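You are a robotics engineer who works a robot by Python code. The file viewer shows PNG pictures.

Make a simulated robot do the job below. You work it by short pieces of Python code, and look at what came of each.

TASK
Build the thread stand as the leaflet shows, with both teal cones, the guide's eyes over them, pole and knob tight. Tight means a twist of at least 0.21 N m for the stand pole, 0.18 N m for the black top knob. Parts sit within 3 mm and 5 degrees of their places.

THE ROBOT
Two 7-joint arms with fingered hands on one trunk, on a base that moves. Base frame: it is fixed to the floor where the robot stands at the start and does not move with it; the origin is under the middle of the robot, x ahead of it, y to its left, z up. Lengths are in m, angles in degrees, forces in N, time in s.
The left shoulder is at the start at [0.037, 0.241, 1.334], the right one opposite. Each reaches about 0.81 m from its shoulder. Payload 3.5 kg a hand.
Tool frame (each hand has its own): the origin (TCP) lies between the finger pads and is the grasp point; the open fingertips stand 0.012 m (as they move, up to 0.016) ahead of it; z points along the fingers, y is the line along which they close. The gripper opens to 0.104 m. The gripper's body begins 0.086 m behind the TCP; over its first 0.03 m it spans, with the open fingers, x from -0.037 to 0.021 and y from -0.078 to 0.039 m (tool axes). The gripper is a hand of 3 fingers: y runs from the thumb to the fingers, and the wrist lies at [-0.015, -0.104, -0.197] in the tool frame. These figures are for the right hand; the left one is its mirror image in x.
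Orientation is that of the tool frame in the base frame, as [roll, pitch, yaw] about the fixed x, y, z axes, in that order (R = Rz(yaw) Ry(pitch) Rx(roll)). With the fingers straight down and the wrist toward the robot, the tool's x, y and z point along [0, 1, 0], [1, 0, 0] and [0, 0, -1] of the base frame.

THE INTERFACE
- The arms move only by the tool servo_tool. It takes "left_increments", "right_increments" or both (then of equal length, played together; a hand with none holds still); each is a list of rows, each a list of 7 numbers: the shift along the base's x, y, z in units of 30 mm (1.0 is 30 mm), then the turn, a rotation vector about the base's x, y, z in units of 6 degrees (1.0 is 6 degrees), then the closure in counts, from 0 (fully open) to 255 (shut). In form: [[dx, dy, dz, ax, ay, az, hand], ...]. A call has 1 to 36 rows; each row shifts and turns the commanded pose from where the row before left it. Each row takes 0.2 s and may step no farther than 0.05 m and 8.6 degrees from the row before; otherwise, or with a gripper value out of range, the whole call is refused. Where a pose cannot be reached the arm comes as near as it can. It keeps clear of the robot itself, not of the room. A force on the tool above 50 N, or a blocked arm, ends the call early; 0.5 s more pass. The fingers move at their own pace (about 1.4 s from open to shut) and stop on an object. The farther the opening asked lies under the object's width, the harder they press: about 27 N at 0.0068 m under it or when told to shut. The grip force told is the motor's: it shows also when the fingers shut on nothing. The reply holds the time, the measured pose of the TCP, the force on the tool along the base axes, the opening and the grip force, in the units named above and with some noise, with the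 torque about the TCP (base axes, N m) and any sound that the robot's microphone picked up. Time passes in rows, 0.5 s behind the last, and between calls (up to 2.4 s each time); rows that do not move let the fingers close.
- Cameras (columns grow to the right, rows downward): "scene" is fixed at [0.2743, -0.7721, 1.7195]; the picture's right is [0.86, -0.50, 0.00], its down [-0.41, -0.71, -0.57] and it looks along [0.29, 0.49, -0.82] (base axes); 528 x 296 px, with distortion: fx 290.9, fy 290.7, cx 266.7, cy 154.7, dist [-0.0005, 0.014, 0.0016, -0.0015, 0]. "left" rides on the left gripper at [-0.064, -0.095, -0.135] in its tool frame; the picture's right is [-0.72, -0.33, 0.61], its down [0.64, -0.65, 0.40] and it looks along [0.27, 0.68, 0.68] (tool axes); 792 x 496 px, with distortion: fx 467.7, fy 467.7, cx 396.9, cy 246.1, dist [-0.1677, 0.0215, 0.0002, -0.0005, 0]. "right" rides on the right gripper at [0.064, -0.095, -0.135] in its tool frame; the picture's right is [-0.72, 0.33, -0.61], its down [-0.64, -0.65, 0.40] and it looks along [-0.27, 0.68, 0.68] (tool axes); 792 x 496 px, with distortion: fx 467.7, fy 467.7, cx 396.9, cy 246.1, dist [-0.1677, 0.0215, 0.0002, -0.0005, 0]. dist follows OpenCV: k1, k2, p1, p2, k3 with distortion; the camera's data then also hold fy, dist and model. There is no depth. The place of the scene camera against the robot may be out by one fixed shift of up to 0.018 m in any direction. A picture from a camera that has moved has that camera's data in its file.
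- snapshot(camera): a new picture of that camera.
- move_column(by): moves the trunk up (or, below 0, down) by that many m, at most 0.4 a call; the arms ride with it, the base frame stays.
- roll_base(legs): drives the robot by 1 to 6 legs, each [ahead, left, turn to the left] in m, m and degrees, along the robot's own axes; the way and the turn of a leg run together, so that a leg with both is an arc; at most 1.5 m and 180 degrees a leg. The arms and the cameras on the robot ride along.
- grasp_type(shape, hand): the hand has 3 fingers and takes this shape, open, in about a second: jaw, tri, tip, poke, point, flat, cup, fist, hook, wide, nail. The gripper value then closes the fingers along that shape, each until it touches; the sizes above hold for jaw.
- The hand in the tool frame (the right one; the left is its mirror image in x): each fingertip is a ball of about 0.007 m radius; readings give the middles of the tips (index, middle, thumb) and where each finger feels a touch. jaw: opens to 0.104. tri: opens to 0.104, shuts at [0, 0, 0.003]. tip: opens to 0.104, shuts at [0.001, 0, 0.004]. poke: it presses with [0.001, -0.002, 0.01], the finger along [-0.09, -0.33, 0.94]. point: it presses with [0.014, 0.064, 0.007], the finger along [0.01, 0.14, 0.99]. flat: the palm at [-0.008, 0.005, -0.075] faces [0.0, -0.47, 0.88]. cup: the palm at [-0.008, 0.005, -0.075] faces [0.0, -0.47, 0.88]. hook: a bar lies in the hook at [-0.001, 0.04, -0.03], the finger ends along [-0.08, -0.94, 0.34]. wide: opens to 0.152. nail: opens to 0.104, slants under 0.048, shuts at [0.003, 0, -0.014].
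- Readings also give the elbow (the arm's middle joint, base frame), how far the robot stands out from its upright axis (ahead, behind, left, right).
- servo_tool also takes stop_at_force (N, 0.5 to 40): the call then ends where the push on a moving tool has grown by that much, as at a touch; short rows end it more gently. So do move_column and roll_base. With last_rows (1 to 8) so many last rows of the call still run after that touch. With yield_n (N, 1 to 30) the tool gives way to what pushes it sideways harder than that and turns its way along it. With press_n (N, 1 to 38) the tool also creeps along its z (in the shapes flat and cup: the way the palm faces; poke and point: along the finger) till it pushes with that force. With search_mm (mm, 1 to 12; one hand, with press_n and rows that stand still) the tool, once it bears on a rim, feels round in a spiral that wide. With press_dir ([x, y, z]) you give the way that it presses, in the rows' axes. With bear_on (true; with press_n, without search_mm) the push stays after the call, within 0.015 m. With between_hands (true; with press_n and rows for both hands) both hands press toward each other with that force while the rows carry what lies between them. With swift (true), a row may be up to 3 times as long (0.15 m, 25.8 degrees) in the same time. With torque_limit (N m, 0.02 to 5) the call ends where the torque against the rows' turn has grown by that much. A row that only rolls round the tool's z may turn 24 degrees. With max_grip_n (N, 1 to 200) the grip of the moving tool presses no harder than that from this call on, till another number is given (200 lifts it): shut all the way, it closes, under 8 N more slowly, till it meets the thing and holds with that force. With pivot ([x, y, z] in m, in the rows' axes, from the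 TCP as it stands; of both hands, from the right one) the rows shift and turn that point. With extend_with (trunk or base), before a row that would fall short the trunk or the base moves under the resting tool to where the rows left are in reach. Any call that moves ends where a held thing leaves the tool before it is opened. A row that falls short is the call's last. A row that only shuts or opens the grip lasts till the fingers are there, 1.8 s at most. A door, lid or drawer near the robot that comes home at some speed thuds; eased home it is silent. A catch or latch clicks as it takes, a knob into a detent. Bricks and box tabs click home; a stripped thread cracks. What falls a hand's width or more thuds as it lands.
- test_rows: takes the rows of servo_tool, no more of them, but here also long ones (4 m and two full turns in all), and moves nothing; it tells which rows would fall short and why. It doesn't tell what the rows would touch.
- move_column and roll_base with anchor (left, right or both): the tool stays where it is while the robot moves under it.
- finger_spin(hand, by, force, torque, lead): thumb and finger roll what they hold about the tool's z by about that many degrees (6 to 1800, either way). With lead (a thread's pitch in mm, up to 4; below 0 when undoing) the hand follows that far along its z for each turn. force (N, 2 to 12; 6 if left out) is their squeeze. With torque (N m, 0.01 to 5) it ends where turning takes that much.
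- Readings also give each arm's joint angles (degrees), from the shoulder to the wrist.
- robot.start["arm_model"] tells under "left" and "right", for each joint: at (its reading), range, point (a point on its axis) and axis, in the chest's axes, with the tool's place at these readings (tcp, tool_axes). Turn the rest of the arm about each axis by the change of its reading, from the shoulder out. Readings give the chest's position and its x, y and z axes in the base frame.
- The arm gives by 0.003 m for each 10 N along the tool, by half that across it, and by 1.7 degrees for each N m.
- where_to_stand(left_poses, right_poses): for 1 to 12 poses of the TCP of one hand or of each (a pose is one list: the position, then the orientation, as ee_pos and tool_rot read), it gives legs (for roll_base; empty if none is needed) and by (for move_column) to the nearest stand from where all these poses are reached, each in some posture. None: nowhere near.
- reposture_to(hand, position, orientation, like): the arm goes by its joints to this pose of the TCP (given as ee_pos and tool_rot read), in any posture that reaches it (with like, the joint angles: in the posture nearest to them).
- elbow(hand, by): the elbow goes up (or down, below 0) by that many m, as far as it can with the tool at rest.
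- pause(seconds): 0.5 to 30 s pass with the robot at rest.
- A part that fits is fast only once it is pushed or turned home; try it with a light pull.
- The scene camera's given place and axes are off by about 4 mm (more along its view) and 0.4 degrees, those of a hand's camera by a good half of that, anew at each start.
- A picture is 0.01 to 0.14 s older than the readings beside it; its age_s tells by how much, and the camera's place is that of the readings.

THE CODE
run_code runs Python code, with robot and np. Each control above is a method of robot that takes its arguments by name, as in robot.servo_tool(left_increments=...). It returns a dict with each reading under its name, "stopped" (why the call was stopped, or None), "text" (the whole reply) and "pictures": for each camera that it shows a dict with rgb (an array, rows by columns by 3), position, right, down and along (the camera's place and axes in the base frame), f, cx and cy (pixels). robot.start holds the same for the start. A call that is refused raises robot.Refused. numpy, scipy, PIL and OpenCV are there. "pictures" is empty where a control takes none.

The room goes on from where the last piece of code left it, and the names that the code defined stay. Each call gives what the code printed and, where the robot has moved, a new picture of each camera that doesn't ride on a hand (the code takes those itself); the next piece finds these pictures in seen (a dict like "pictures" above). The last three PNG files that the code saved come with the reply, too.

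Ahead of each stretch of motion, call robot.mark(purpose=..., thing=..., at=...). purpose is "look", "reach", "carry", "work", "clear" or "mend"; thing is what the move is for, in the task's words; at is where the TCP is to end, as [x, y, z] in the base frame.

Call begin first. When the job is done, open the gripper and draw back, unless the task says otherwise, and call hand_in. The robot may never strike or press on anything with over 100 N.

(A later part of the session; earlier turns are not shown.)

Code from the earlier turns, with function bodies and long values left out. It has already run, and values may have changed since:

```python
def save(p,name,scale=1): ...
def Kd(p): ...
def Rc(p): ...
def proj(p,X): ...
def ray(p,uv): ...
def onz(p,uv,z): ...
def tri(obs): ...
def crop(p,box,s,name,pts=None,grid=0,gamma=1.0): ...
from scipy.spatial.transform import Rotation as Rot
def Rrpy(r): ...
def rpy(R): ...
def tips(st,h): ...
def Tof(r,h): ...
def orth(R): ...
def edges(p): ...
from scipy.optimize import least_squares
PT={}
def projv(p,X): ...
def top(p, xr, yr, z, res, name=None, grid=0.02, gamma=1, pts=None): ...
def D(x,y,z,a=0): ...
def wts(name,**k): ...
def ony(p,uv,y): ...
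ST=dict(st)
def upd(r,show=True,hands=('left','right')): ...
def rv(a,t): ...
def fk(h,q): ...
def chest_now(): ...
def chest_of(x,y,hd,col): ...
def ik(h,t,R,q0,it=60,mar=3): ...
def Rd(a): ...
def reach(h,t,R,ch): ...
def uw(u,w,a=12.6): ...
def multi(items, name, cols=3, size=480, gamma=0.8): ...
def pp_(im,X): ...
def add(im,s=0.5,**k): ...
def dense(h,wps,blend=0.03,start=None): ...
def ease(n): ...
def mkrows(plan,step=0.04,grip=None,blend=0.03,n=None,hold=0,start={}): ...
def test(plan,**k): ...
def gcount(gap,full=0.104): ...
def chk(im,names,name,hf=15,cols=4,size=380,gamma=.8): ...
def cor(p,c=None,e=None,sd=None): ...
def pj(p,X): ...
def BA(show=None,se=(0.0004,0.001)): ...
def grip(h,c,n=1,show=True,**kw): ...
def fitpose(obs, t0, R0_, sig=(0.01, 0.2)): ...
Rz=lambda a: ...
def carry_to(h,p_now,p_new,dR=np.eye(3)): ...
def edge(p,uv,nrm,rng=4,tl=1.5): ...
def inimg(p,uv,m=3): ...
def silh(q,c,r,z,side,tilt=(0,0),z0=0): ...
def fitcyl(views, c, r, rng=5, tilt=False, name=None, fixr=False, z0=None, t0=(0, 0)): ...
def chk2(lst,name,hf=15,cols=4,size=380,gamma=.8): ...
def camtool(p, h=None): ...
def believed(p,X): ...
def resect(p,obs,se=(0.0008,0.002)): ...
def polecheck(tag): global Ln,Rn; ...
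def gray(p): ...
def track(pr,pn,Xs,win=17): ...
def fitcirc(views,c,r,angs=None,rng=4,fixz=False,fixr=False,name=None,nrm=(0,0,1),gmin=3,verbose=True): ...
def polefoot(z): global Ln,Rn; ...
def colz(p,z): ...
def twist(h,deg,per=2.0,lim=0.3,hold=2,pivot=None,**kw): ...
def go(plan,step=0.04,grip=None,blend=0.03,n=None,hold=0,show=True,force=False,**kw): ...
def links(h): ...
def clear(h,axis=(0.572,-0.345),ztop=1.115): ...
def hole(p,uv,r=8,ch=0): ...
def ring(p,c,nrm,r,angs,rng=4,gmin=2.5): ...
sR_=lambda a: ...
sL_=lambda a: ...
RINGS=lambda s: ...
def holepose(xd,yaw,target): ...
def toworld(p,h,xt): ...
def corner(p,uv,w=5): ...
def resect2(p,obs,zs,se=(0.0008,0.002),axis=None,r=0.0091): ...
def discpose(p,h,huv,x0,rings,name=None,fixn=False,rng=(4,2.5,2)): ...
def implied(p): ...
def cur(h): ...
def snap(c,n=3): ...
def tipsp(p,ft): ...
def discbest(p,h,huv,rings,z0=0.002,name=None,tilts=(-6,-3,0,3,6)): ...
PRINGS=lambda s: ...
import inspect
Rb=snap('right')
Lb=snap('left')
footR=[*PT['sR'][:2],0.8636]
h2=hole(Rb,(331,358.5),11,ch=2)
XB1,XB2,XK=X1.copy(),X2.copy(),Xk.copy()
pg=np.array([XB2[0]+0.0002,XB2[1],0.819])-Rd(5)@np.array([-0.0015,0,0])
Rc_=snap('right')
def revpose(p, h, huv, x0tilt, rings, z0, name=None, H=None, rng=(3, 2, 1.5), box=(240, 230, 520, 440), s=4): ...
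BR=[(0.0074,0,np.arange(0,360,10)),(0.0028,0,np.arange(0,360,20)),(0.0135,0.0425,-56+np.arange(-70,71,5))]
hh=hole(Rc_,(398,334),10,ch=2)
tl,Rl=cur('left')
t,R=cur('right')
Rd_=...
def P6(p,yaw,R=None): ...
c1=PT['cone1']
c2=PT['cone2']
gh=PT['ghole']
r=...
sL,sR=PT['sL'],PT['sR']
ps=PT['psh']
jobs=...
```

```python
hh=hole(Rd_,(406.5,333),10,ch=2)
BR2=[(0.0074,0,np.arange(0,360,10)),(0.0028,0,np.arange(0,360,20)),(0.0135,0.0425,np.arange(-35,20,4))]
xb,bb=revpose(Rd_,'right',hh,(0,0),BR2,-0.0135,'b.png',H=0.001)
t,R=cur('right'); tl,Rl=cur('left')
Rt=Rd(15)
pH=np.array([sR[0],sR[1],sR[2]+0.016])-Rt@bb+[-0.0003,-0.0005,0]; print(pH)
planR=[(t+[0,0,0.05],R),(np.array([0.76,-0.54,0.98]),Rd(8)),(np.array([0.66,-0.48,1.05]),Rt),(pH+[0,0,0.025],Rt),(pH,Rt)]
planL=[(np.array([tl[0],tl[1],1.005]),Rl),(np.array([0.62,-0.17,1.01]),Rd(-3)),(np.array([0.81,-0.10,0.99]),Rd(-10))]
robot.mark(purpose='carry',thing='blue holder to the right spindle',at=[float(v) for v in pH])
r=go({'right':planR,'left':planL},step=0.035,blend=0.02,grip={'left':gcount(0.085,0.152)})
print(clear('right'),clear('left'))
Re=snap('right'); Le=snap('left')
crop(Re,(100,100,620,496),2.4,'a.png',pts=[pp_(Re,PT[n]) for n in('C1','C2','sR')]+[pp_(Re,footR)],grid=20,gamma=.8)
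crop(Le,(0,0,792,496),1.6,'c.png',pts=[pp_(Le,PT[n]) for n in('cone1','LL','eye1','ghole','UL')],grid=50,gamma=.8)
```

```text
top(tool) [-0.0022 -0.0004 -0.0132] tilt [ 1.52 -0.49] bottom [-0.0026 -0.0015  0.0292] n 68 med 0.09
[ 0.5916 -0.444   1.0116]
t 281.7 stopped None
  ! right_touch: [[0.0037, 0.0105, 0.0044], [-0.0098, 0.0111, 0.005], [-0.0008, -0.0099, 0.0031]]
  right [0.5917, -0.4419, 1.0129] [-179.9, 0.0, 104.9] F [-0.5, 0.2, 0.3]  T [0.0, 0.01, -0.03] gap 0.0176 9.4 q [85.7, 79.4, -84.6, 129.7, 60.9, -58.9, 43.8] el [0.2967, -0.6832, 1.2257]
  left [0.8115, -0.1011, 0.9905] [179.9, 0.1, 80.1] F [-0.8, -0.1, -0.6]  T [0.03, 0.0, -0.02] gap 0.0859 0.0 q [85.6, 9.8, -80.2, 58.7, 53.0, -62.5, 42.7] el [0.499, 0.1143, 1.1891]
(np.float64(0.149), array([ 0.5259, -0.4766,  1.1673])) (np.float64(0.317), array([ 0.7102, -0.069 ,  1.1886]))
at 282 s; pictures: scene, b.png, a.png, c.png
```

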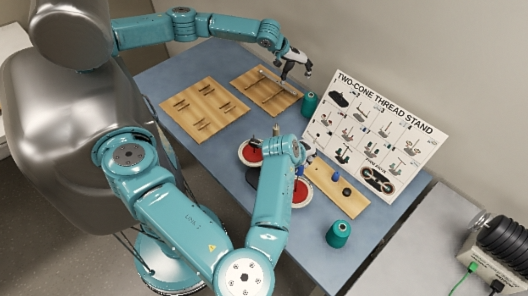

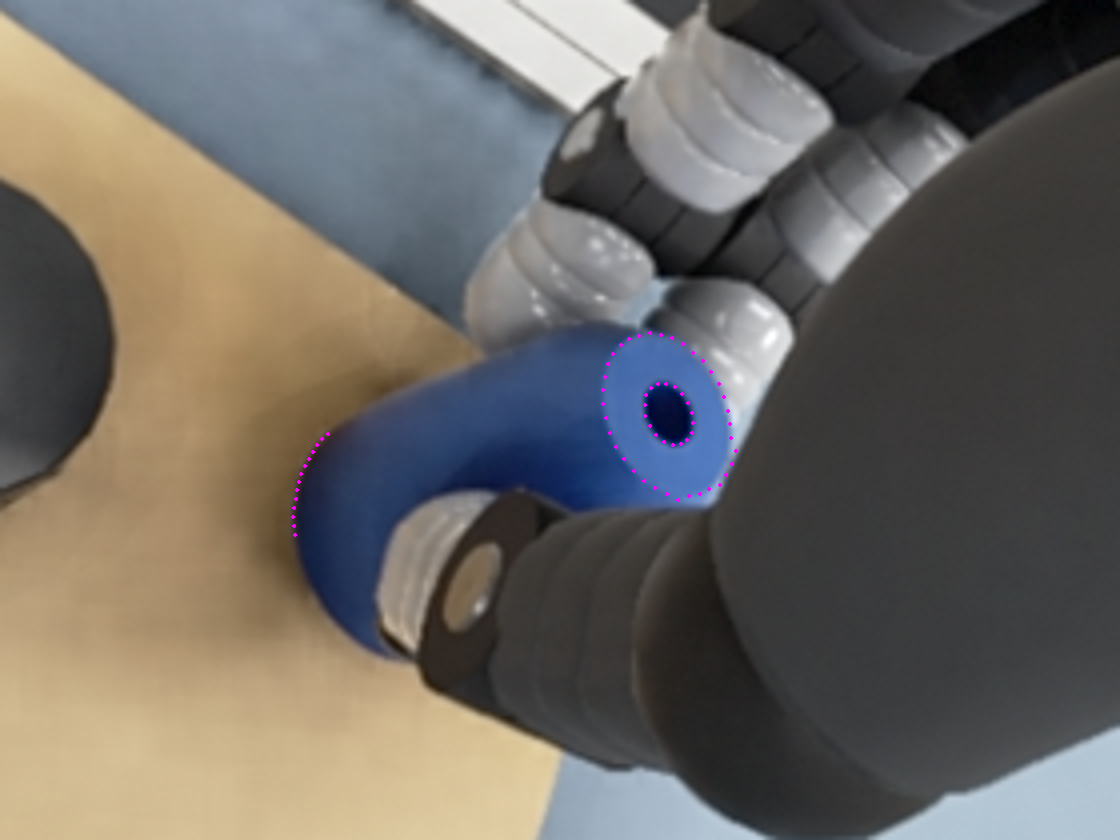

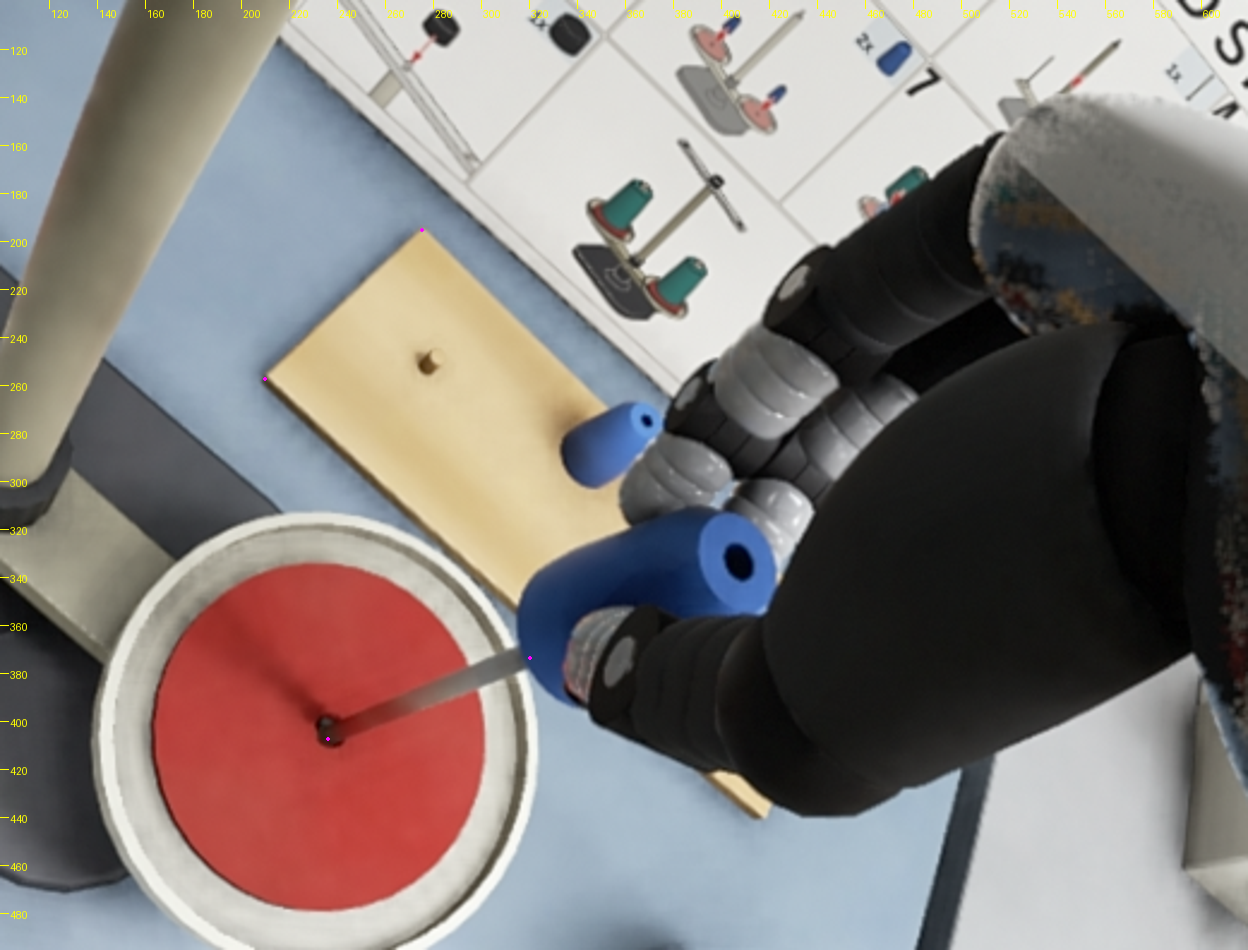

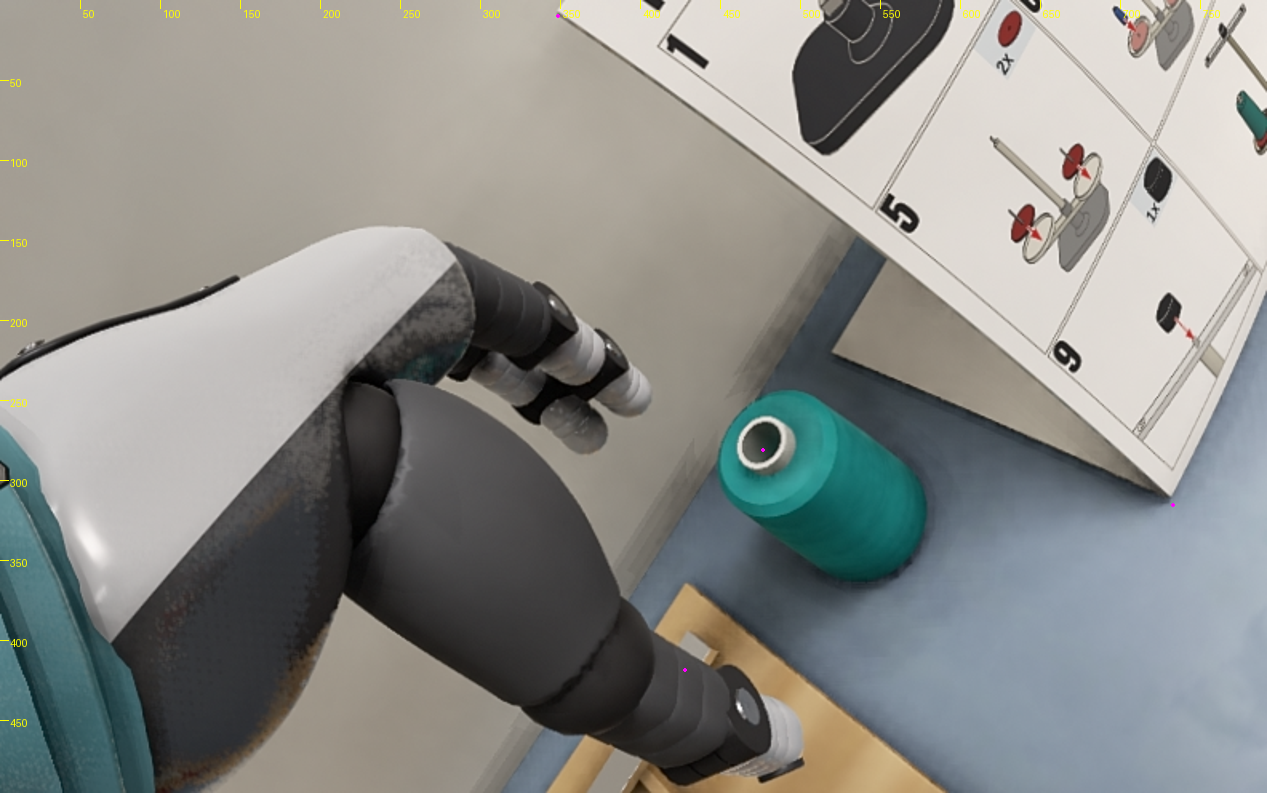

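```python
BR2=[(0.0074,0,np.arange(0,360,10)),(0.0028,0,np.arange(0,360,20)),(0.0135,0.0425,np.r_[np.arange(-108,-72,4),np.arange(-50,15,4)])]
hh=hole(Re,(407.5,334),10,ch=2)
xb,bb=revpose(Re,'right',hh,(0,0),BR2,-0.0135,'b.png',H=0.001)
its=[(Re,pp_(Re,x),14,[pp_(Re,x)]) for x in(PT['C1'],PT['C2'],footR,PT['blue1'])]+[(Re,(290,385),40,[pp_(Re,[*sR[:2],z]) for z in np.arange(0.87,0.967,0.012)])]
print([np.round(i[1],1) for i in its]); multi(its,'a.png',cols=3,size=450)
fitcyl([(Re,np.arange(0.885,0.955,0.005))],sR,0.0025,rng=3,fixr=True,name='c.png')
```

```text
top(tool) [-0.0025 -0.0005 -0.0133] tilt [ 0.33 -0.93] bottom [-0.0032 -0.0007  0.0292] n 80 med 0.10
[array([275.4, 195.5]), array([209.8, 257.2]), array([236.3, 407.4]), array([369.2, 275.6]), array([290, 385])]
cyl at z=0.917 [ 0.5965 -0.4477] r 0.0025 tilt [-0. -0.] n 28 med res 0.10
at 282 s; pictures: b.png, a.png, c.png
```

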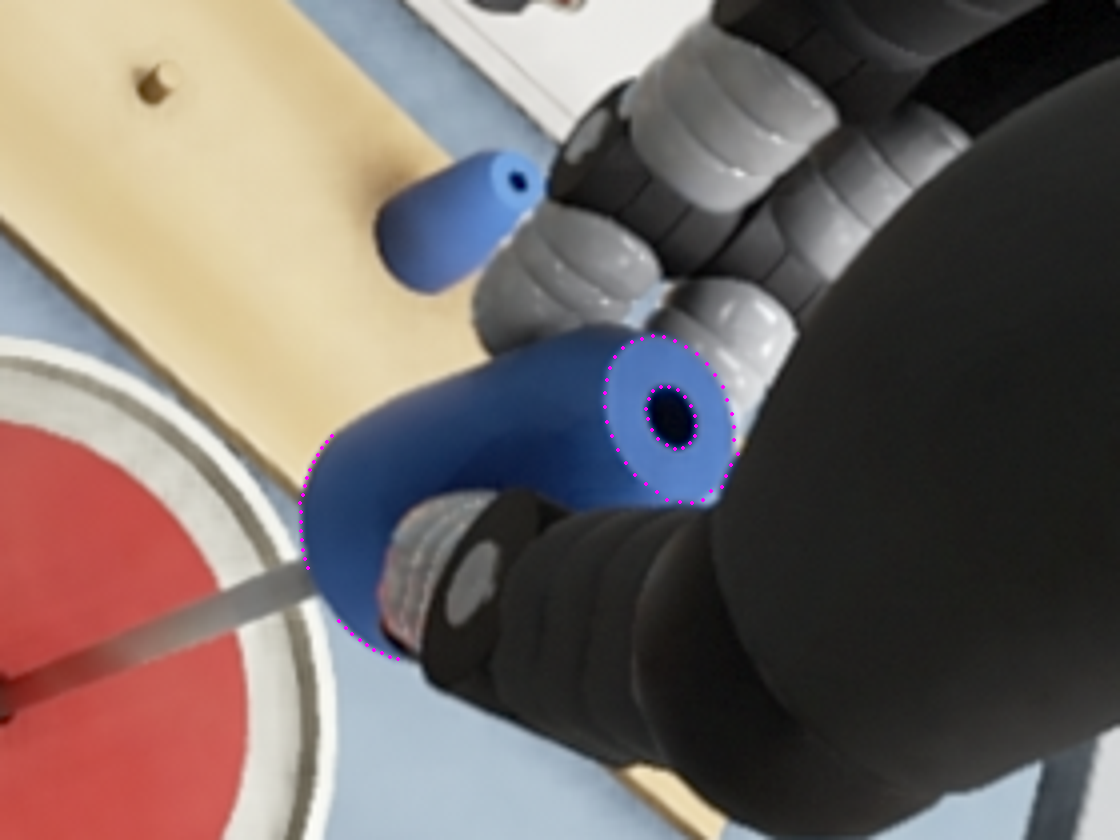

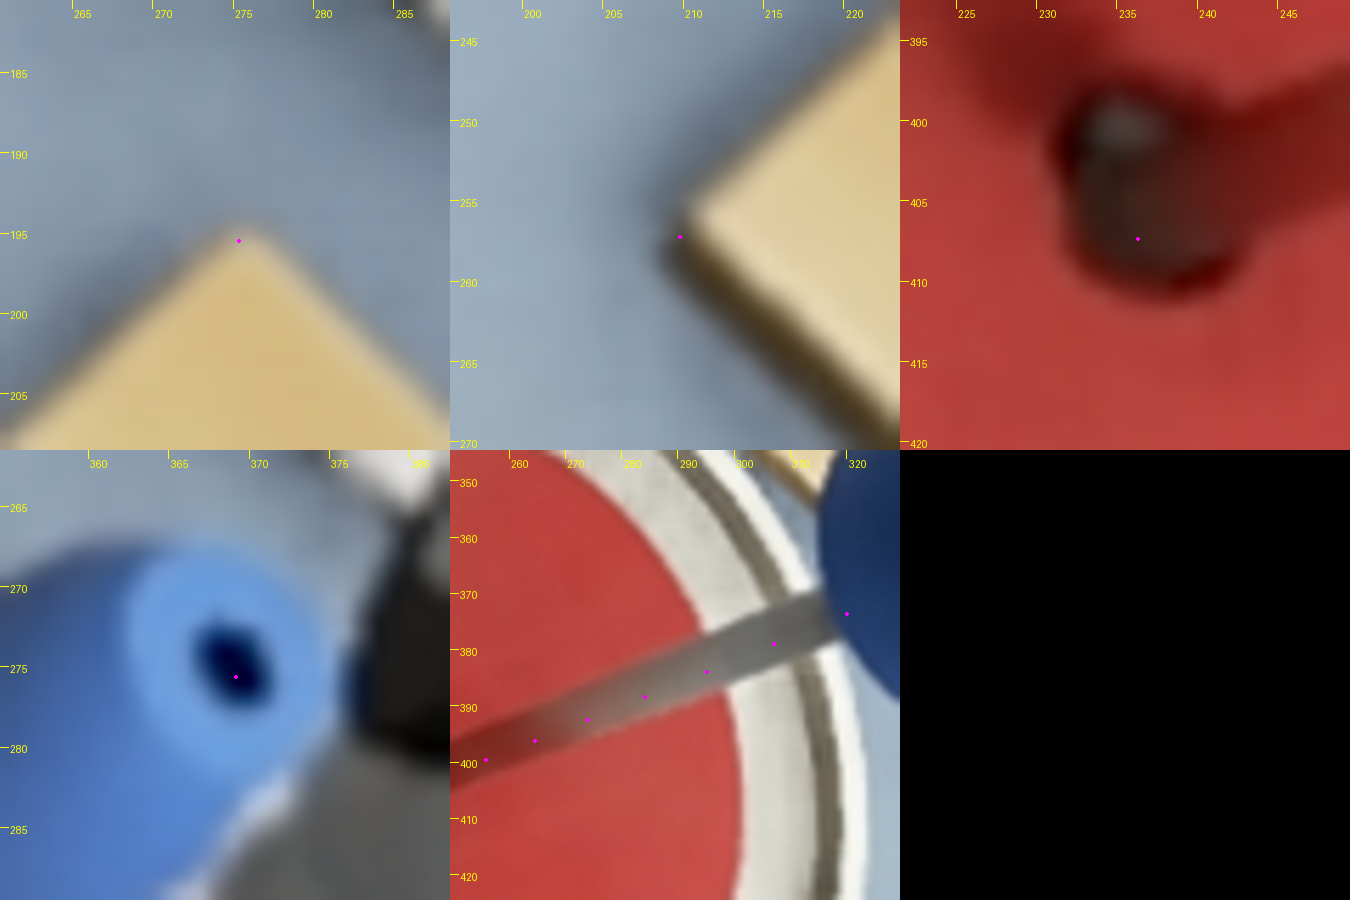

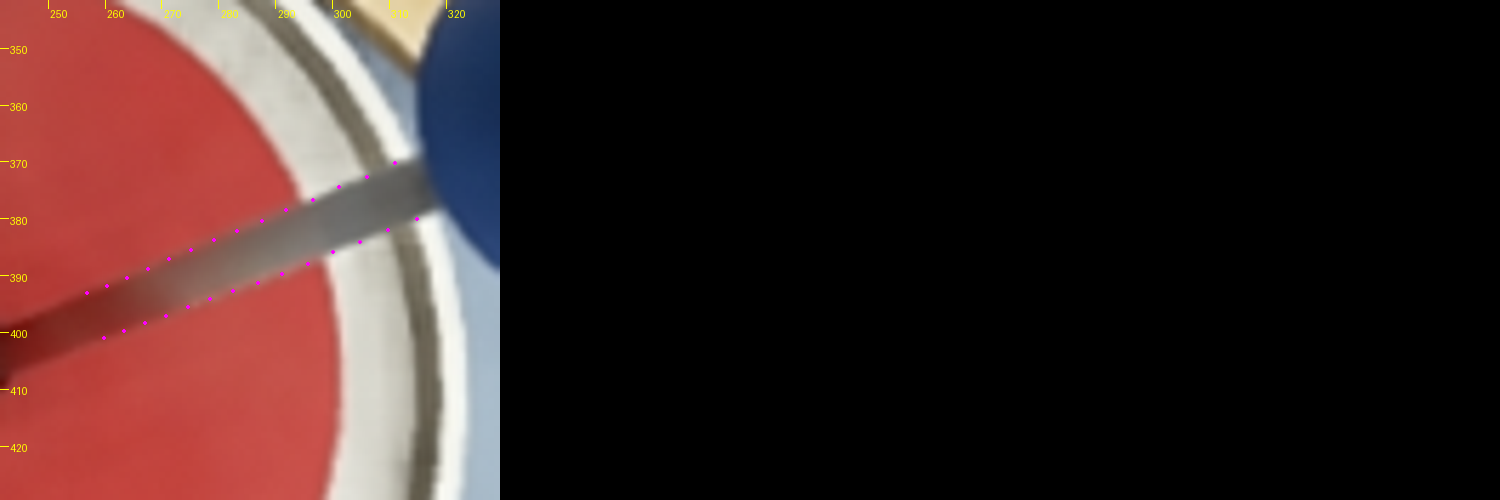

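```python
def resect3(p,obs,cyls,se=(0.0008,0.002)):
    q=cor(p,e=np.zeros(6)); E=[]
    for axis,r,zs,wt,rg in cyls:
        Ei=[]
        for z in zs:
            for sd in(-1,1):
                X,ax=silh(q,axis,r,z,sd); uv=pj(q,X); d=pj(q,X+0.002*ax)-uv; d/=np.linalg.norm(d); n_=np.array([-d[1],d[0]])
                if inimg(p,uv):
                    e,g=edge(p,uv,n_,rg)
                    if g>3: Ei.append((X,n_,e))
        w=wt*np.sqrt(max(len(Ei),1)/4); E+=[(*e,w) for e in Ei]
    def res(e):
        q=cor(p,e=e); return np.concatenate([(pj(q,np.array(PT[n] if isinstance(n,str) else n))-uv)/0.5 for n,uv in obs]+[[(pj(q,X)-u)@n_/w for X,n_,u,w in E],e[:3]/se[0],e[3:]/se[1]])
    s=least_squares(res,np.zeros(6),x_scale=.001,loss='soft_l1'); p['e']=s.x
    print('resect',np.round(s.x[:3]*1000,1),np.round(np.degrees(s.x[3:]),2),np.round(s.fun[:2*len(obs)]*.5,1),'edges',len(E),np.round([f*e[3] for f,e in zip(s.fun[2*len(obs):-6],E)],1))
resect3(Re,[('C1',(275.6,194.4)),('C2',(210.0,256.1)),('blue1',(368.9,274.9))],[(ps[:2],0.0091,np.arange(0.88,1.02,0.03),0.5,5),(sR[:2],0.0025,np.arange(0.90,0.955,0.01),0.3,3)])
bw=toworld(Re,'right',bb); d=sR[:2]-bw[:2]; print(bw,d)
t,R=cur('right')
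Rn_=R@Rot.from_rotvec([xb[3]*0.8,xb[4]*0.8,0]).as_matrix().T
Rn_=Rd(15)@Rot.from_rotvec([xb[3]*0.8,xb[4]*0.8,0]).as_matrix().T
p1=t+R@bb+[d[0],d[1],0]-Rn_@bb; print(p1,rpy(Rn_))
robot.mark(purpose='carry',thing='blue holder onto the right spindle',at=[float(p1[0]),float(p1[1]),0.893])
r=go({'right':[(p1+[0,0,-0.008],Rn_),(p1+[0,0,-0.036],Rn_)]},step=0.005,blend=0.002,stop_at_force=3)
Rf=snap('right'); crop(Rf,(180,180,600,496),2.8,'a.png',grid=20,gamma=.8); print(cur('right')[0])
```

```text
resect [-1.2  0.4  0.4] [-0.11 -0.   -0.06] [ 0.   0.3  0.3  0.1  0.3 -0.2] edges 22 [ 0.2 -1.5  0.4 -1.5  0.6 -1.5  0.2 -0.1  0.5 -1.5 -0.   0.5 -0.3  0.4 -0.1  0.2 -0.1  0.  -0.2 -0.1 -0.2  0.4]
[ 0.5914 -0.4465  0.984 ] [-0.0002  0.0002]
[ 0.5923 -0.4434  1.0127] [179.7384  -0.7457 105.0017]
t 283.8 stopped None
  ! right_touch: [[0.0046, 0.0101, 0.0038], [-0.0106, 0.0109, 0.0038], [-0.0021, -0.0092, 0.0032]]
  right [0.59, -0.4448, 0.9761] [-179.8, -0.5, 105.0] F [0.8, 0.8, 0.7]  T [0.0, 0.03, -0.02] gap 0.0172 9.9 q [84.1, 79.0, -90.9, 128.0, 55.0, -52.8, 46.3] el [0.2979, -0.6816, 1.2185]
[ 0.5919 -0.4441  0.9757]
at 284 s; pictures: scene, a.png
```

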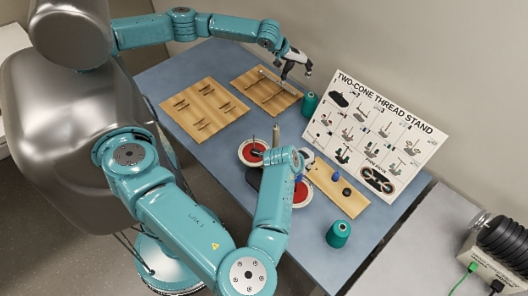

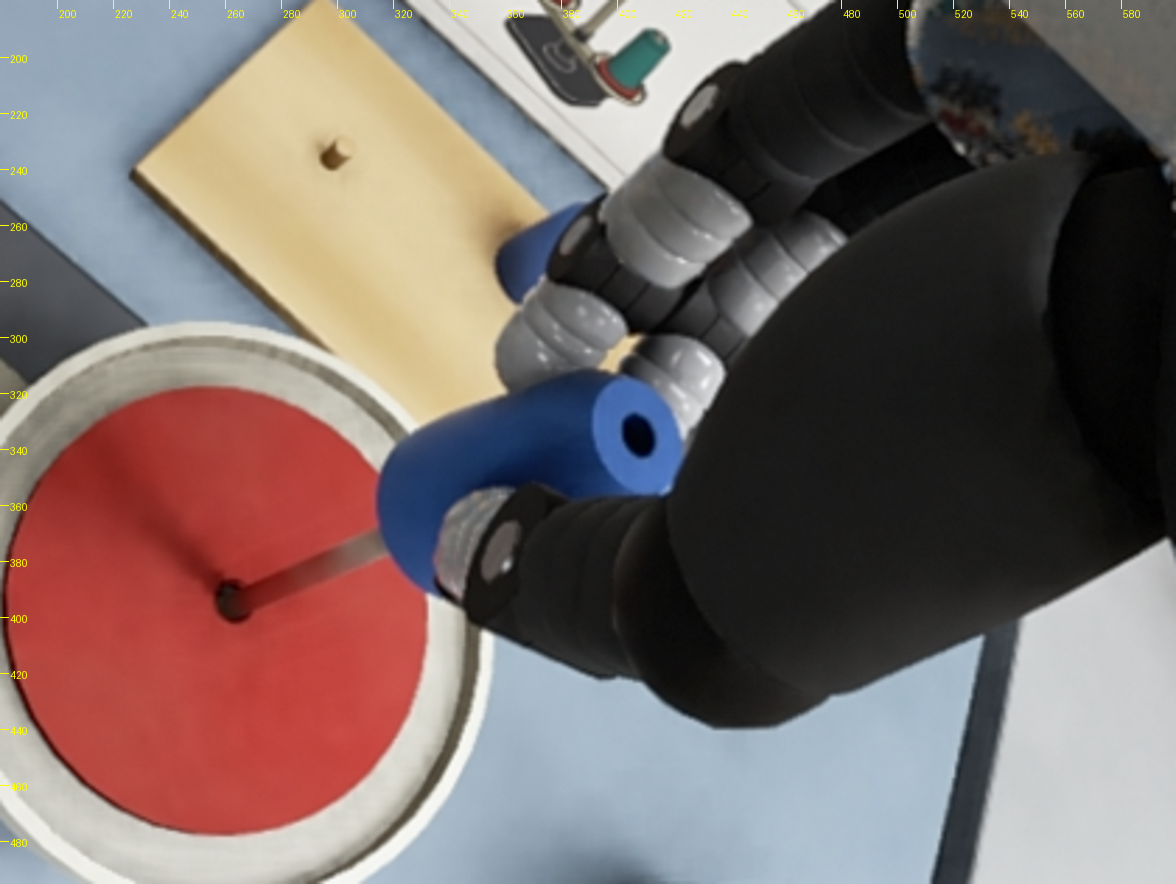

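```python
t,R=cur('right')
r=go({'right':[(np.array([0.5921,-0.4438,0.8895]),R)]},step=0.0055,stop_at_force=4,hold=2)
Rf=snap('right'); crop(Rf,(180,180,600,496),2.8,'a.png',grid=20,gamma=.8); print(cur('right')[0], r['text'][:300])
```

```text
t 288.1 stopped stopped in row 18 (right hand): the force on the tool changed by as much as was asked; the commanded pose now lies on the row's line, as far along as the tool got
  ! right_touch: [[0.0037, 0.0104, 0.0036], [-0.0099, 0.0111, 0.004], [-0.0021, -0.0099, 0.0032]]
  right [0.5913, -0.4437, 0.896] [-179.9, -0.5, 105.0] F [0.1, 1.1, 0.6]  T [-0.01, -0.02, 0.05] gap 0.0173 9.7 q [72.6, 74.7, -94.4, 121.9, 39.2, -43.9, 54.4] el [0.3152, -0.6772, 1.1933]
[ 0.5909 -0.4431  0.8949] t: 288.1
left_ee_pos: [0.8112, -0.101, 0.9904]
left_tool_rot: [179.8, 0.2, 80.3]
left_contact_force: [-0.8, 1.0, 0.9]
left_ft_torque: [-0.01, -0.01, 0.01]
left_finger_gap: 0.0859
left_grasp_force: 0.0
left_shape: wide
left_fingertips: [[-0.0059, 0.0497, 0.0043], [0.0114, 0.05, 0.0045], [-0.0002, -0.
at 288 s; pictures: scene, a.png
```

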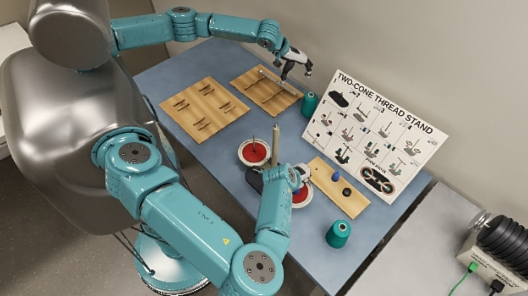

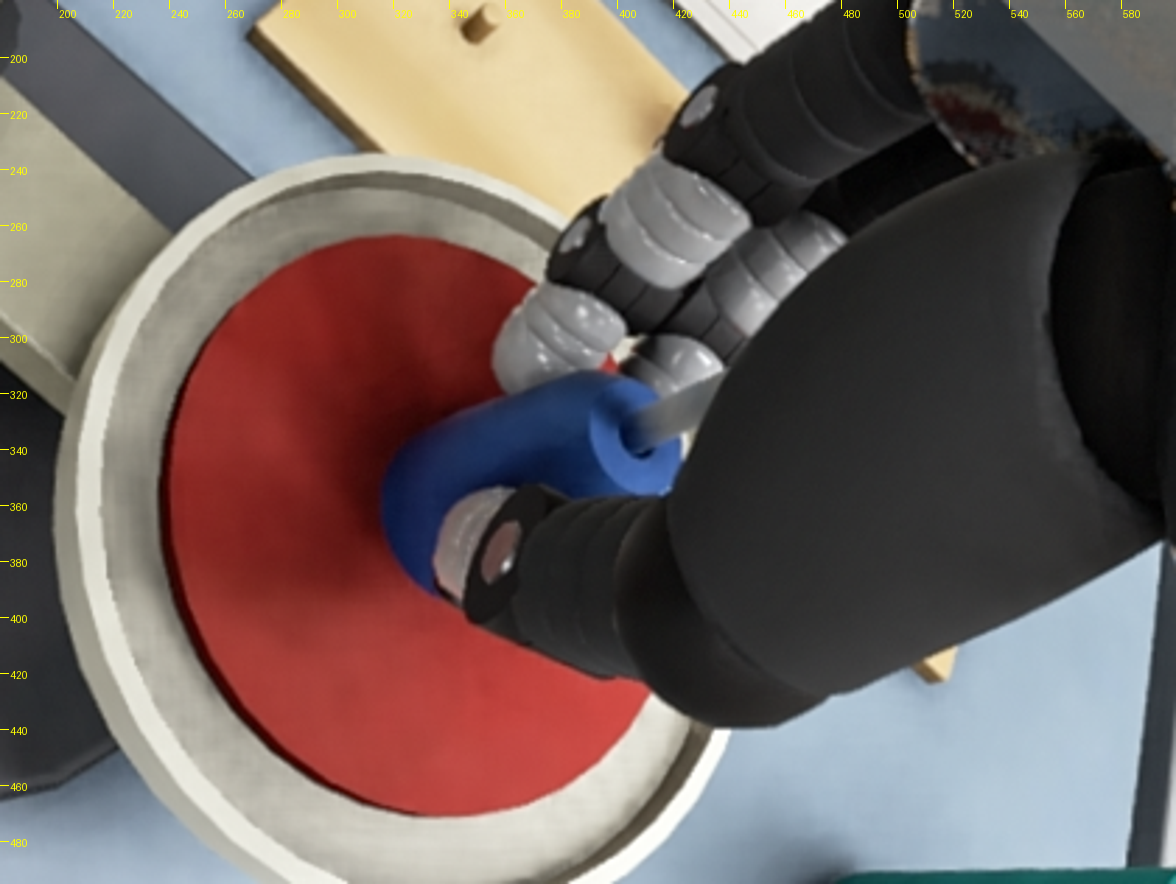

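```python
robot.mark(purpose='clear',thing='blue holder on the right spindle',at=[0.591,-0.444,1.0])
grip('right',gcount(0.05,0.152),1)
Rg=snap('right'); crop(Rg,(180,180,600,496),2.4,'a.png',grid=20,gamma=.8)
t,R=cur('right')
pg=np.array([XB1[0]+0.0005,XB1[1],0.818])-Rd(20)@np.array([-0.002,0,0])
robot.mark(purpose='reach',thing='second blue holder',at=[float(v) for v in pg])
r=go({'right':[(np.array([t[0],t[1],1.005]),R),(np.array([0.68,-0.45,1.005]),Rd(20)),(pg+[0,0,0.10],Rd(20)),(pg+[0,0,0.035],Rd(20))]},step=0.04,blend=0.02)
print(clear('right'), clear('right',axis=sR[:2],ztop=0.967))
Rh=snap('right'); crop(Rh,(0,0,792,496),1.6,'b.png',pts=[pp_(Rh,PT[n]) for n in('C1','C2','blue1','knob')],grid=50,gamma=.8)
```

```text
t 289.6 stopped None
  right [0.5912, -0.4439, 0.8956] [-179.8, -0.5, 105.0] F [0.2, -0.2, 0.1] [0.19, 0.03, 0.49] T [0.04, -0.02, 0.02] gap 0.0493 0.1 q [72.6, 74.7, -94.4, 121.9, 39.2, -43.9, 54.3] el [0.3152, -0.6772, 1.1933]
t 292.5 stopped None
  right [0.7749, -0.4478, 0.8541] [179.7, 0.3, 110.0] F [0.6, -0.2, 0.6]  T [-0.01, 0.01, -0.02] gap 0.0491 0.1 q [73.5, 44.5, -88.4, 66.9, 74.8, -33.7, 8.4] el [0.4299, -0.581, 1.1482]
(np.float64(0.179), array([ 0.6289, -0.5149,  1.0703])) (np.float64(0.128), array([ 0.6467, -0.5089,  1.0634]))
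at 292 s; pictures: scene, a.png, b.png
```

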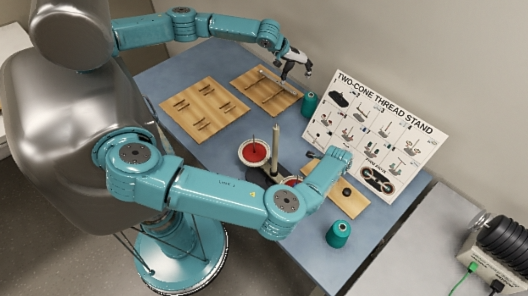

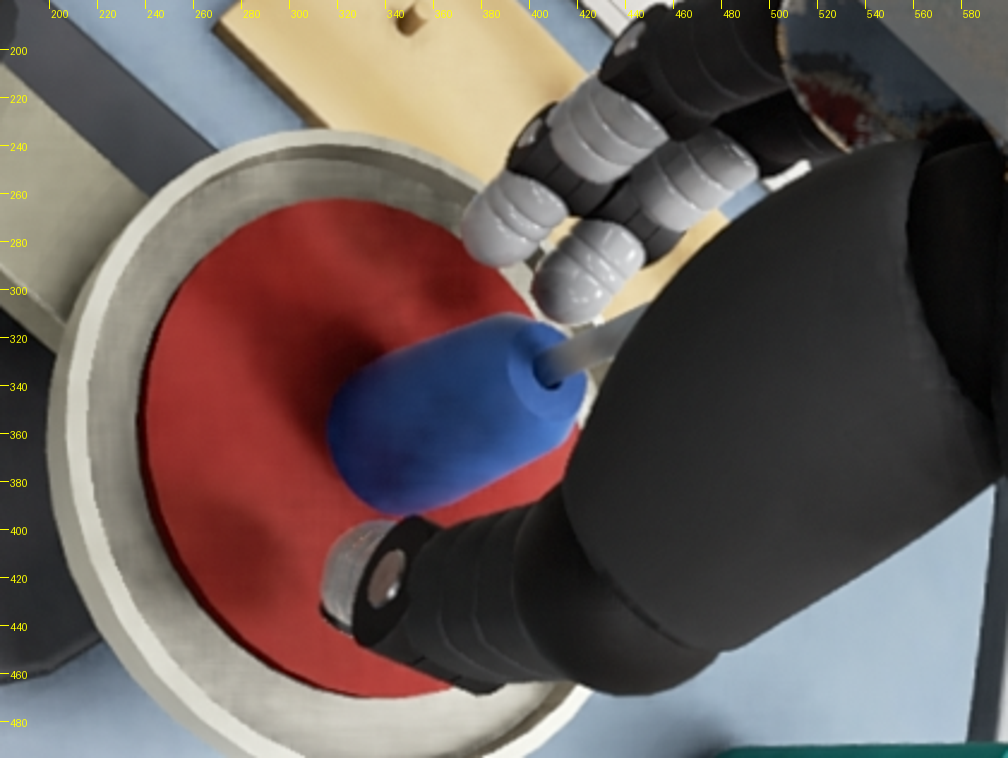

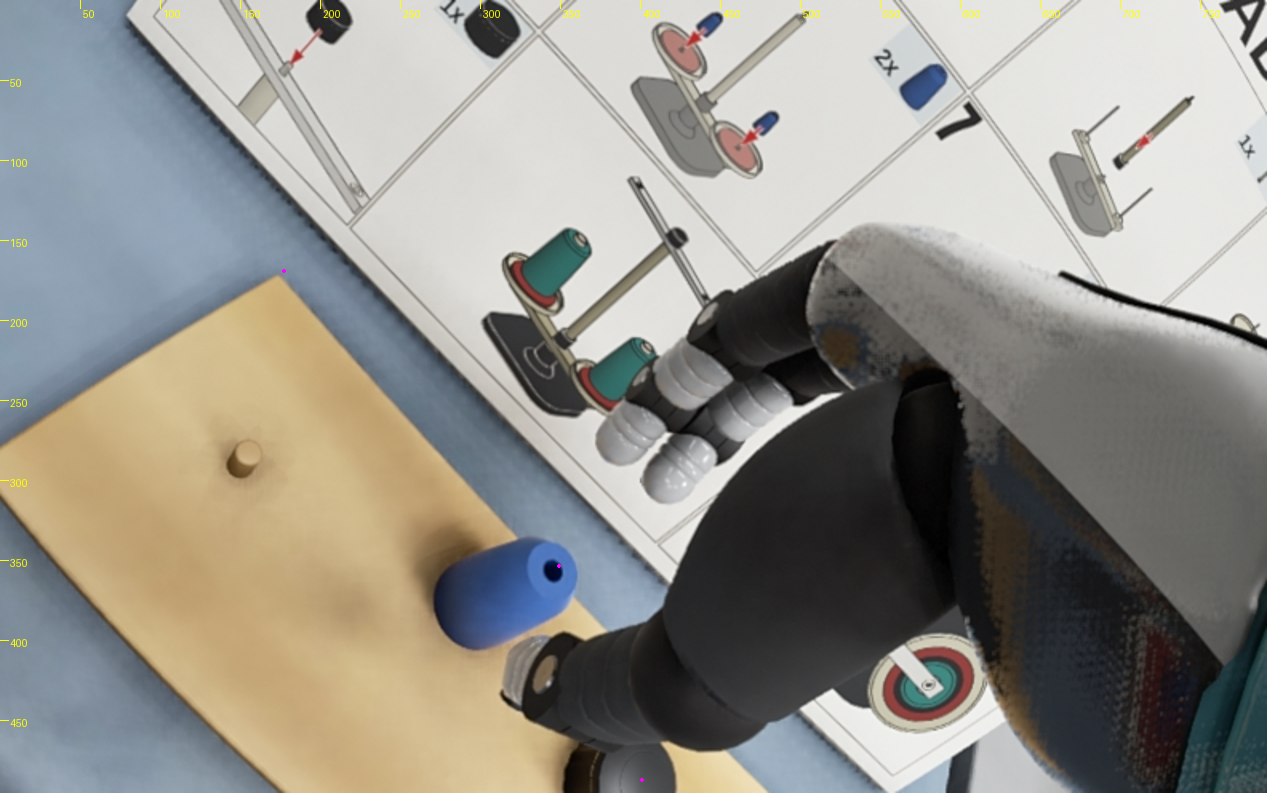

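```python
xg,bg=revpose(Rg,'right',(408,334),(0,0),[(0.0074,0,np.arange(-130,60,10)),(0.0135,0.0425,-56+np.arange(-70,71,5))],-0.013,None,H=0.003)
print('first holder bottom',toworld(Rg,'right',bg))
hh=hole(Rh,(345.5,356.5),10,ch=2)
xb,bb=revpose(Rh,'right',hh,(0,0),BR,0.024,None,H=0.002)
t,R=cur('right'); Xh=t+R@(xb[:3]*0.6+bb*0.4); print(Xh,t+R@bb)
pg=np.array([Xh[0],Xh[1],(t+R@bb)[2]+0.0305])-Rd(20)@np.array([-0.002,0,0]); print(pg)
r=go({'right':[(pg,Rd(20))]},step=0.012)
r=grip('right',255,3,max_grip_n=10)
Ri=snap('right'); hh=hole(Ri,(406.5,333),12,ch=2)
xb,bb=revpose(Ri,'right',hh,(0,0),BR2,-0.012,'b.png',H=0.002)
```

```text
top(tool) [-0.0021 -0.0016 -0.0148] tilt [-1.21 -1.4 ] bottom [-0.0031 -0.0007  0.0277] n 47 med 0.07
first holder bottom [ 0.5908 -0.4461  0.8668]
top(tool) [-0.0001 -0.0016  0.0229] tilt [-0.42 -0.23] bottom [-0.0003 -0.0013  0.0654] n 81 med 0.06
[ 0.773  -0.4484  0.8128] [ 0.7734 -0.4485  0.7873]
[ 0.7723 -0.4465  0.8178]
t 293.4 stopped None
  right [0.7721, -0.4464, 0.8194] [180.0, -0.1, 110.0] F [-1.2, -0.3, -0.3]  T [0.04, 0.0, -0.02] gap 0.0491 0.2 q [69.7, 41.8, -88.0, 62.1, 76.2, -30.4, 5.4] el [0.4354, -0.5686, 1.1306]
t 295.5 stopped None
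  ! right_touch: [[0.0034, 0.0062, 0.0033], [-0.0088, 0.0094, 0.0056], [-0.001, -0.0122, 0.0031]]
  right [0.7722, -0.4467, 0.8193] [180.0, -0.1, 110.0] F [-0.3, 0.7, 1.7] [0.06, 0.25, 0.21] T [0.01, -0.06, 0.0] gap 0.0147 7.1 q [69.7, 41.8, -88.0, 62.0, 76.1, -30.3, 5.4] el [0.4354, -0.5686, 1.1306]
top(tool) [-0.0028 -0.0029 -0.011 ] tilt [-0.53 -0.53] bottom [-0.0032 -0.0025  0.0315] n 80 med 0.07
at 296 s; pictures: scene, b.png
```

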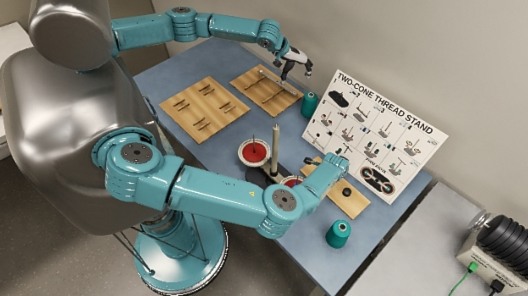

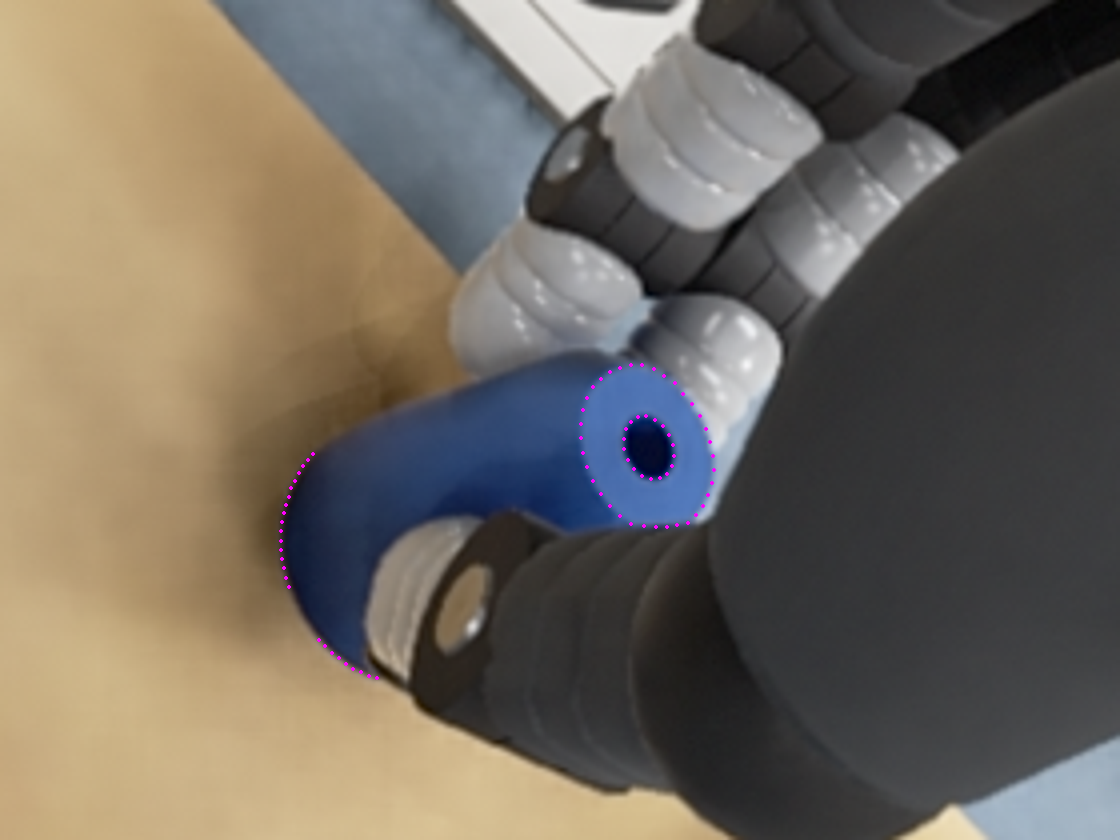

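```python
def farang(p,c,lo=-80,hi=81):
    o=cor(p)['position']; a0=np.degrees(np.arctan2(c[1]-o[1],c[0]-o[0])); return a0+np.arange(lo,hi,5)
cR=[*sR[:2],0.864]
x=fitcirc([(Re,farang(Re,cR)),(Lb,farang(Lb,cR,-80,10)),(Rf,farang(Rf,cR,30,90)),(Rg,farang(Rg,cR,40,90))],cR,0.044,rng=4,name='a.png')
crop(Rg,(220,240,460,480),5,'b.png',pts=[pp_(Rg,[x[0]+0.044*np.cos(a),x[1]+0.044*np.sin(a),x[2]]) for a in np.radians(np.arange(0,360,8))]+[pp_(Rg,[sR[0]+0.0135*np.cos(a),sR[1]+0.0135*np.sin(a),x[2]]) for a in np.radians(np.arange(0,360,12))],gamma=.6)
```

```text
circle [ 0.5911 -0.4452  0.8655] r 0.0440 n 59 med 0.14
at 296 s; pictures: a.png, b.png
```

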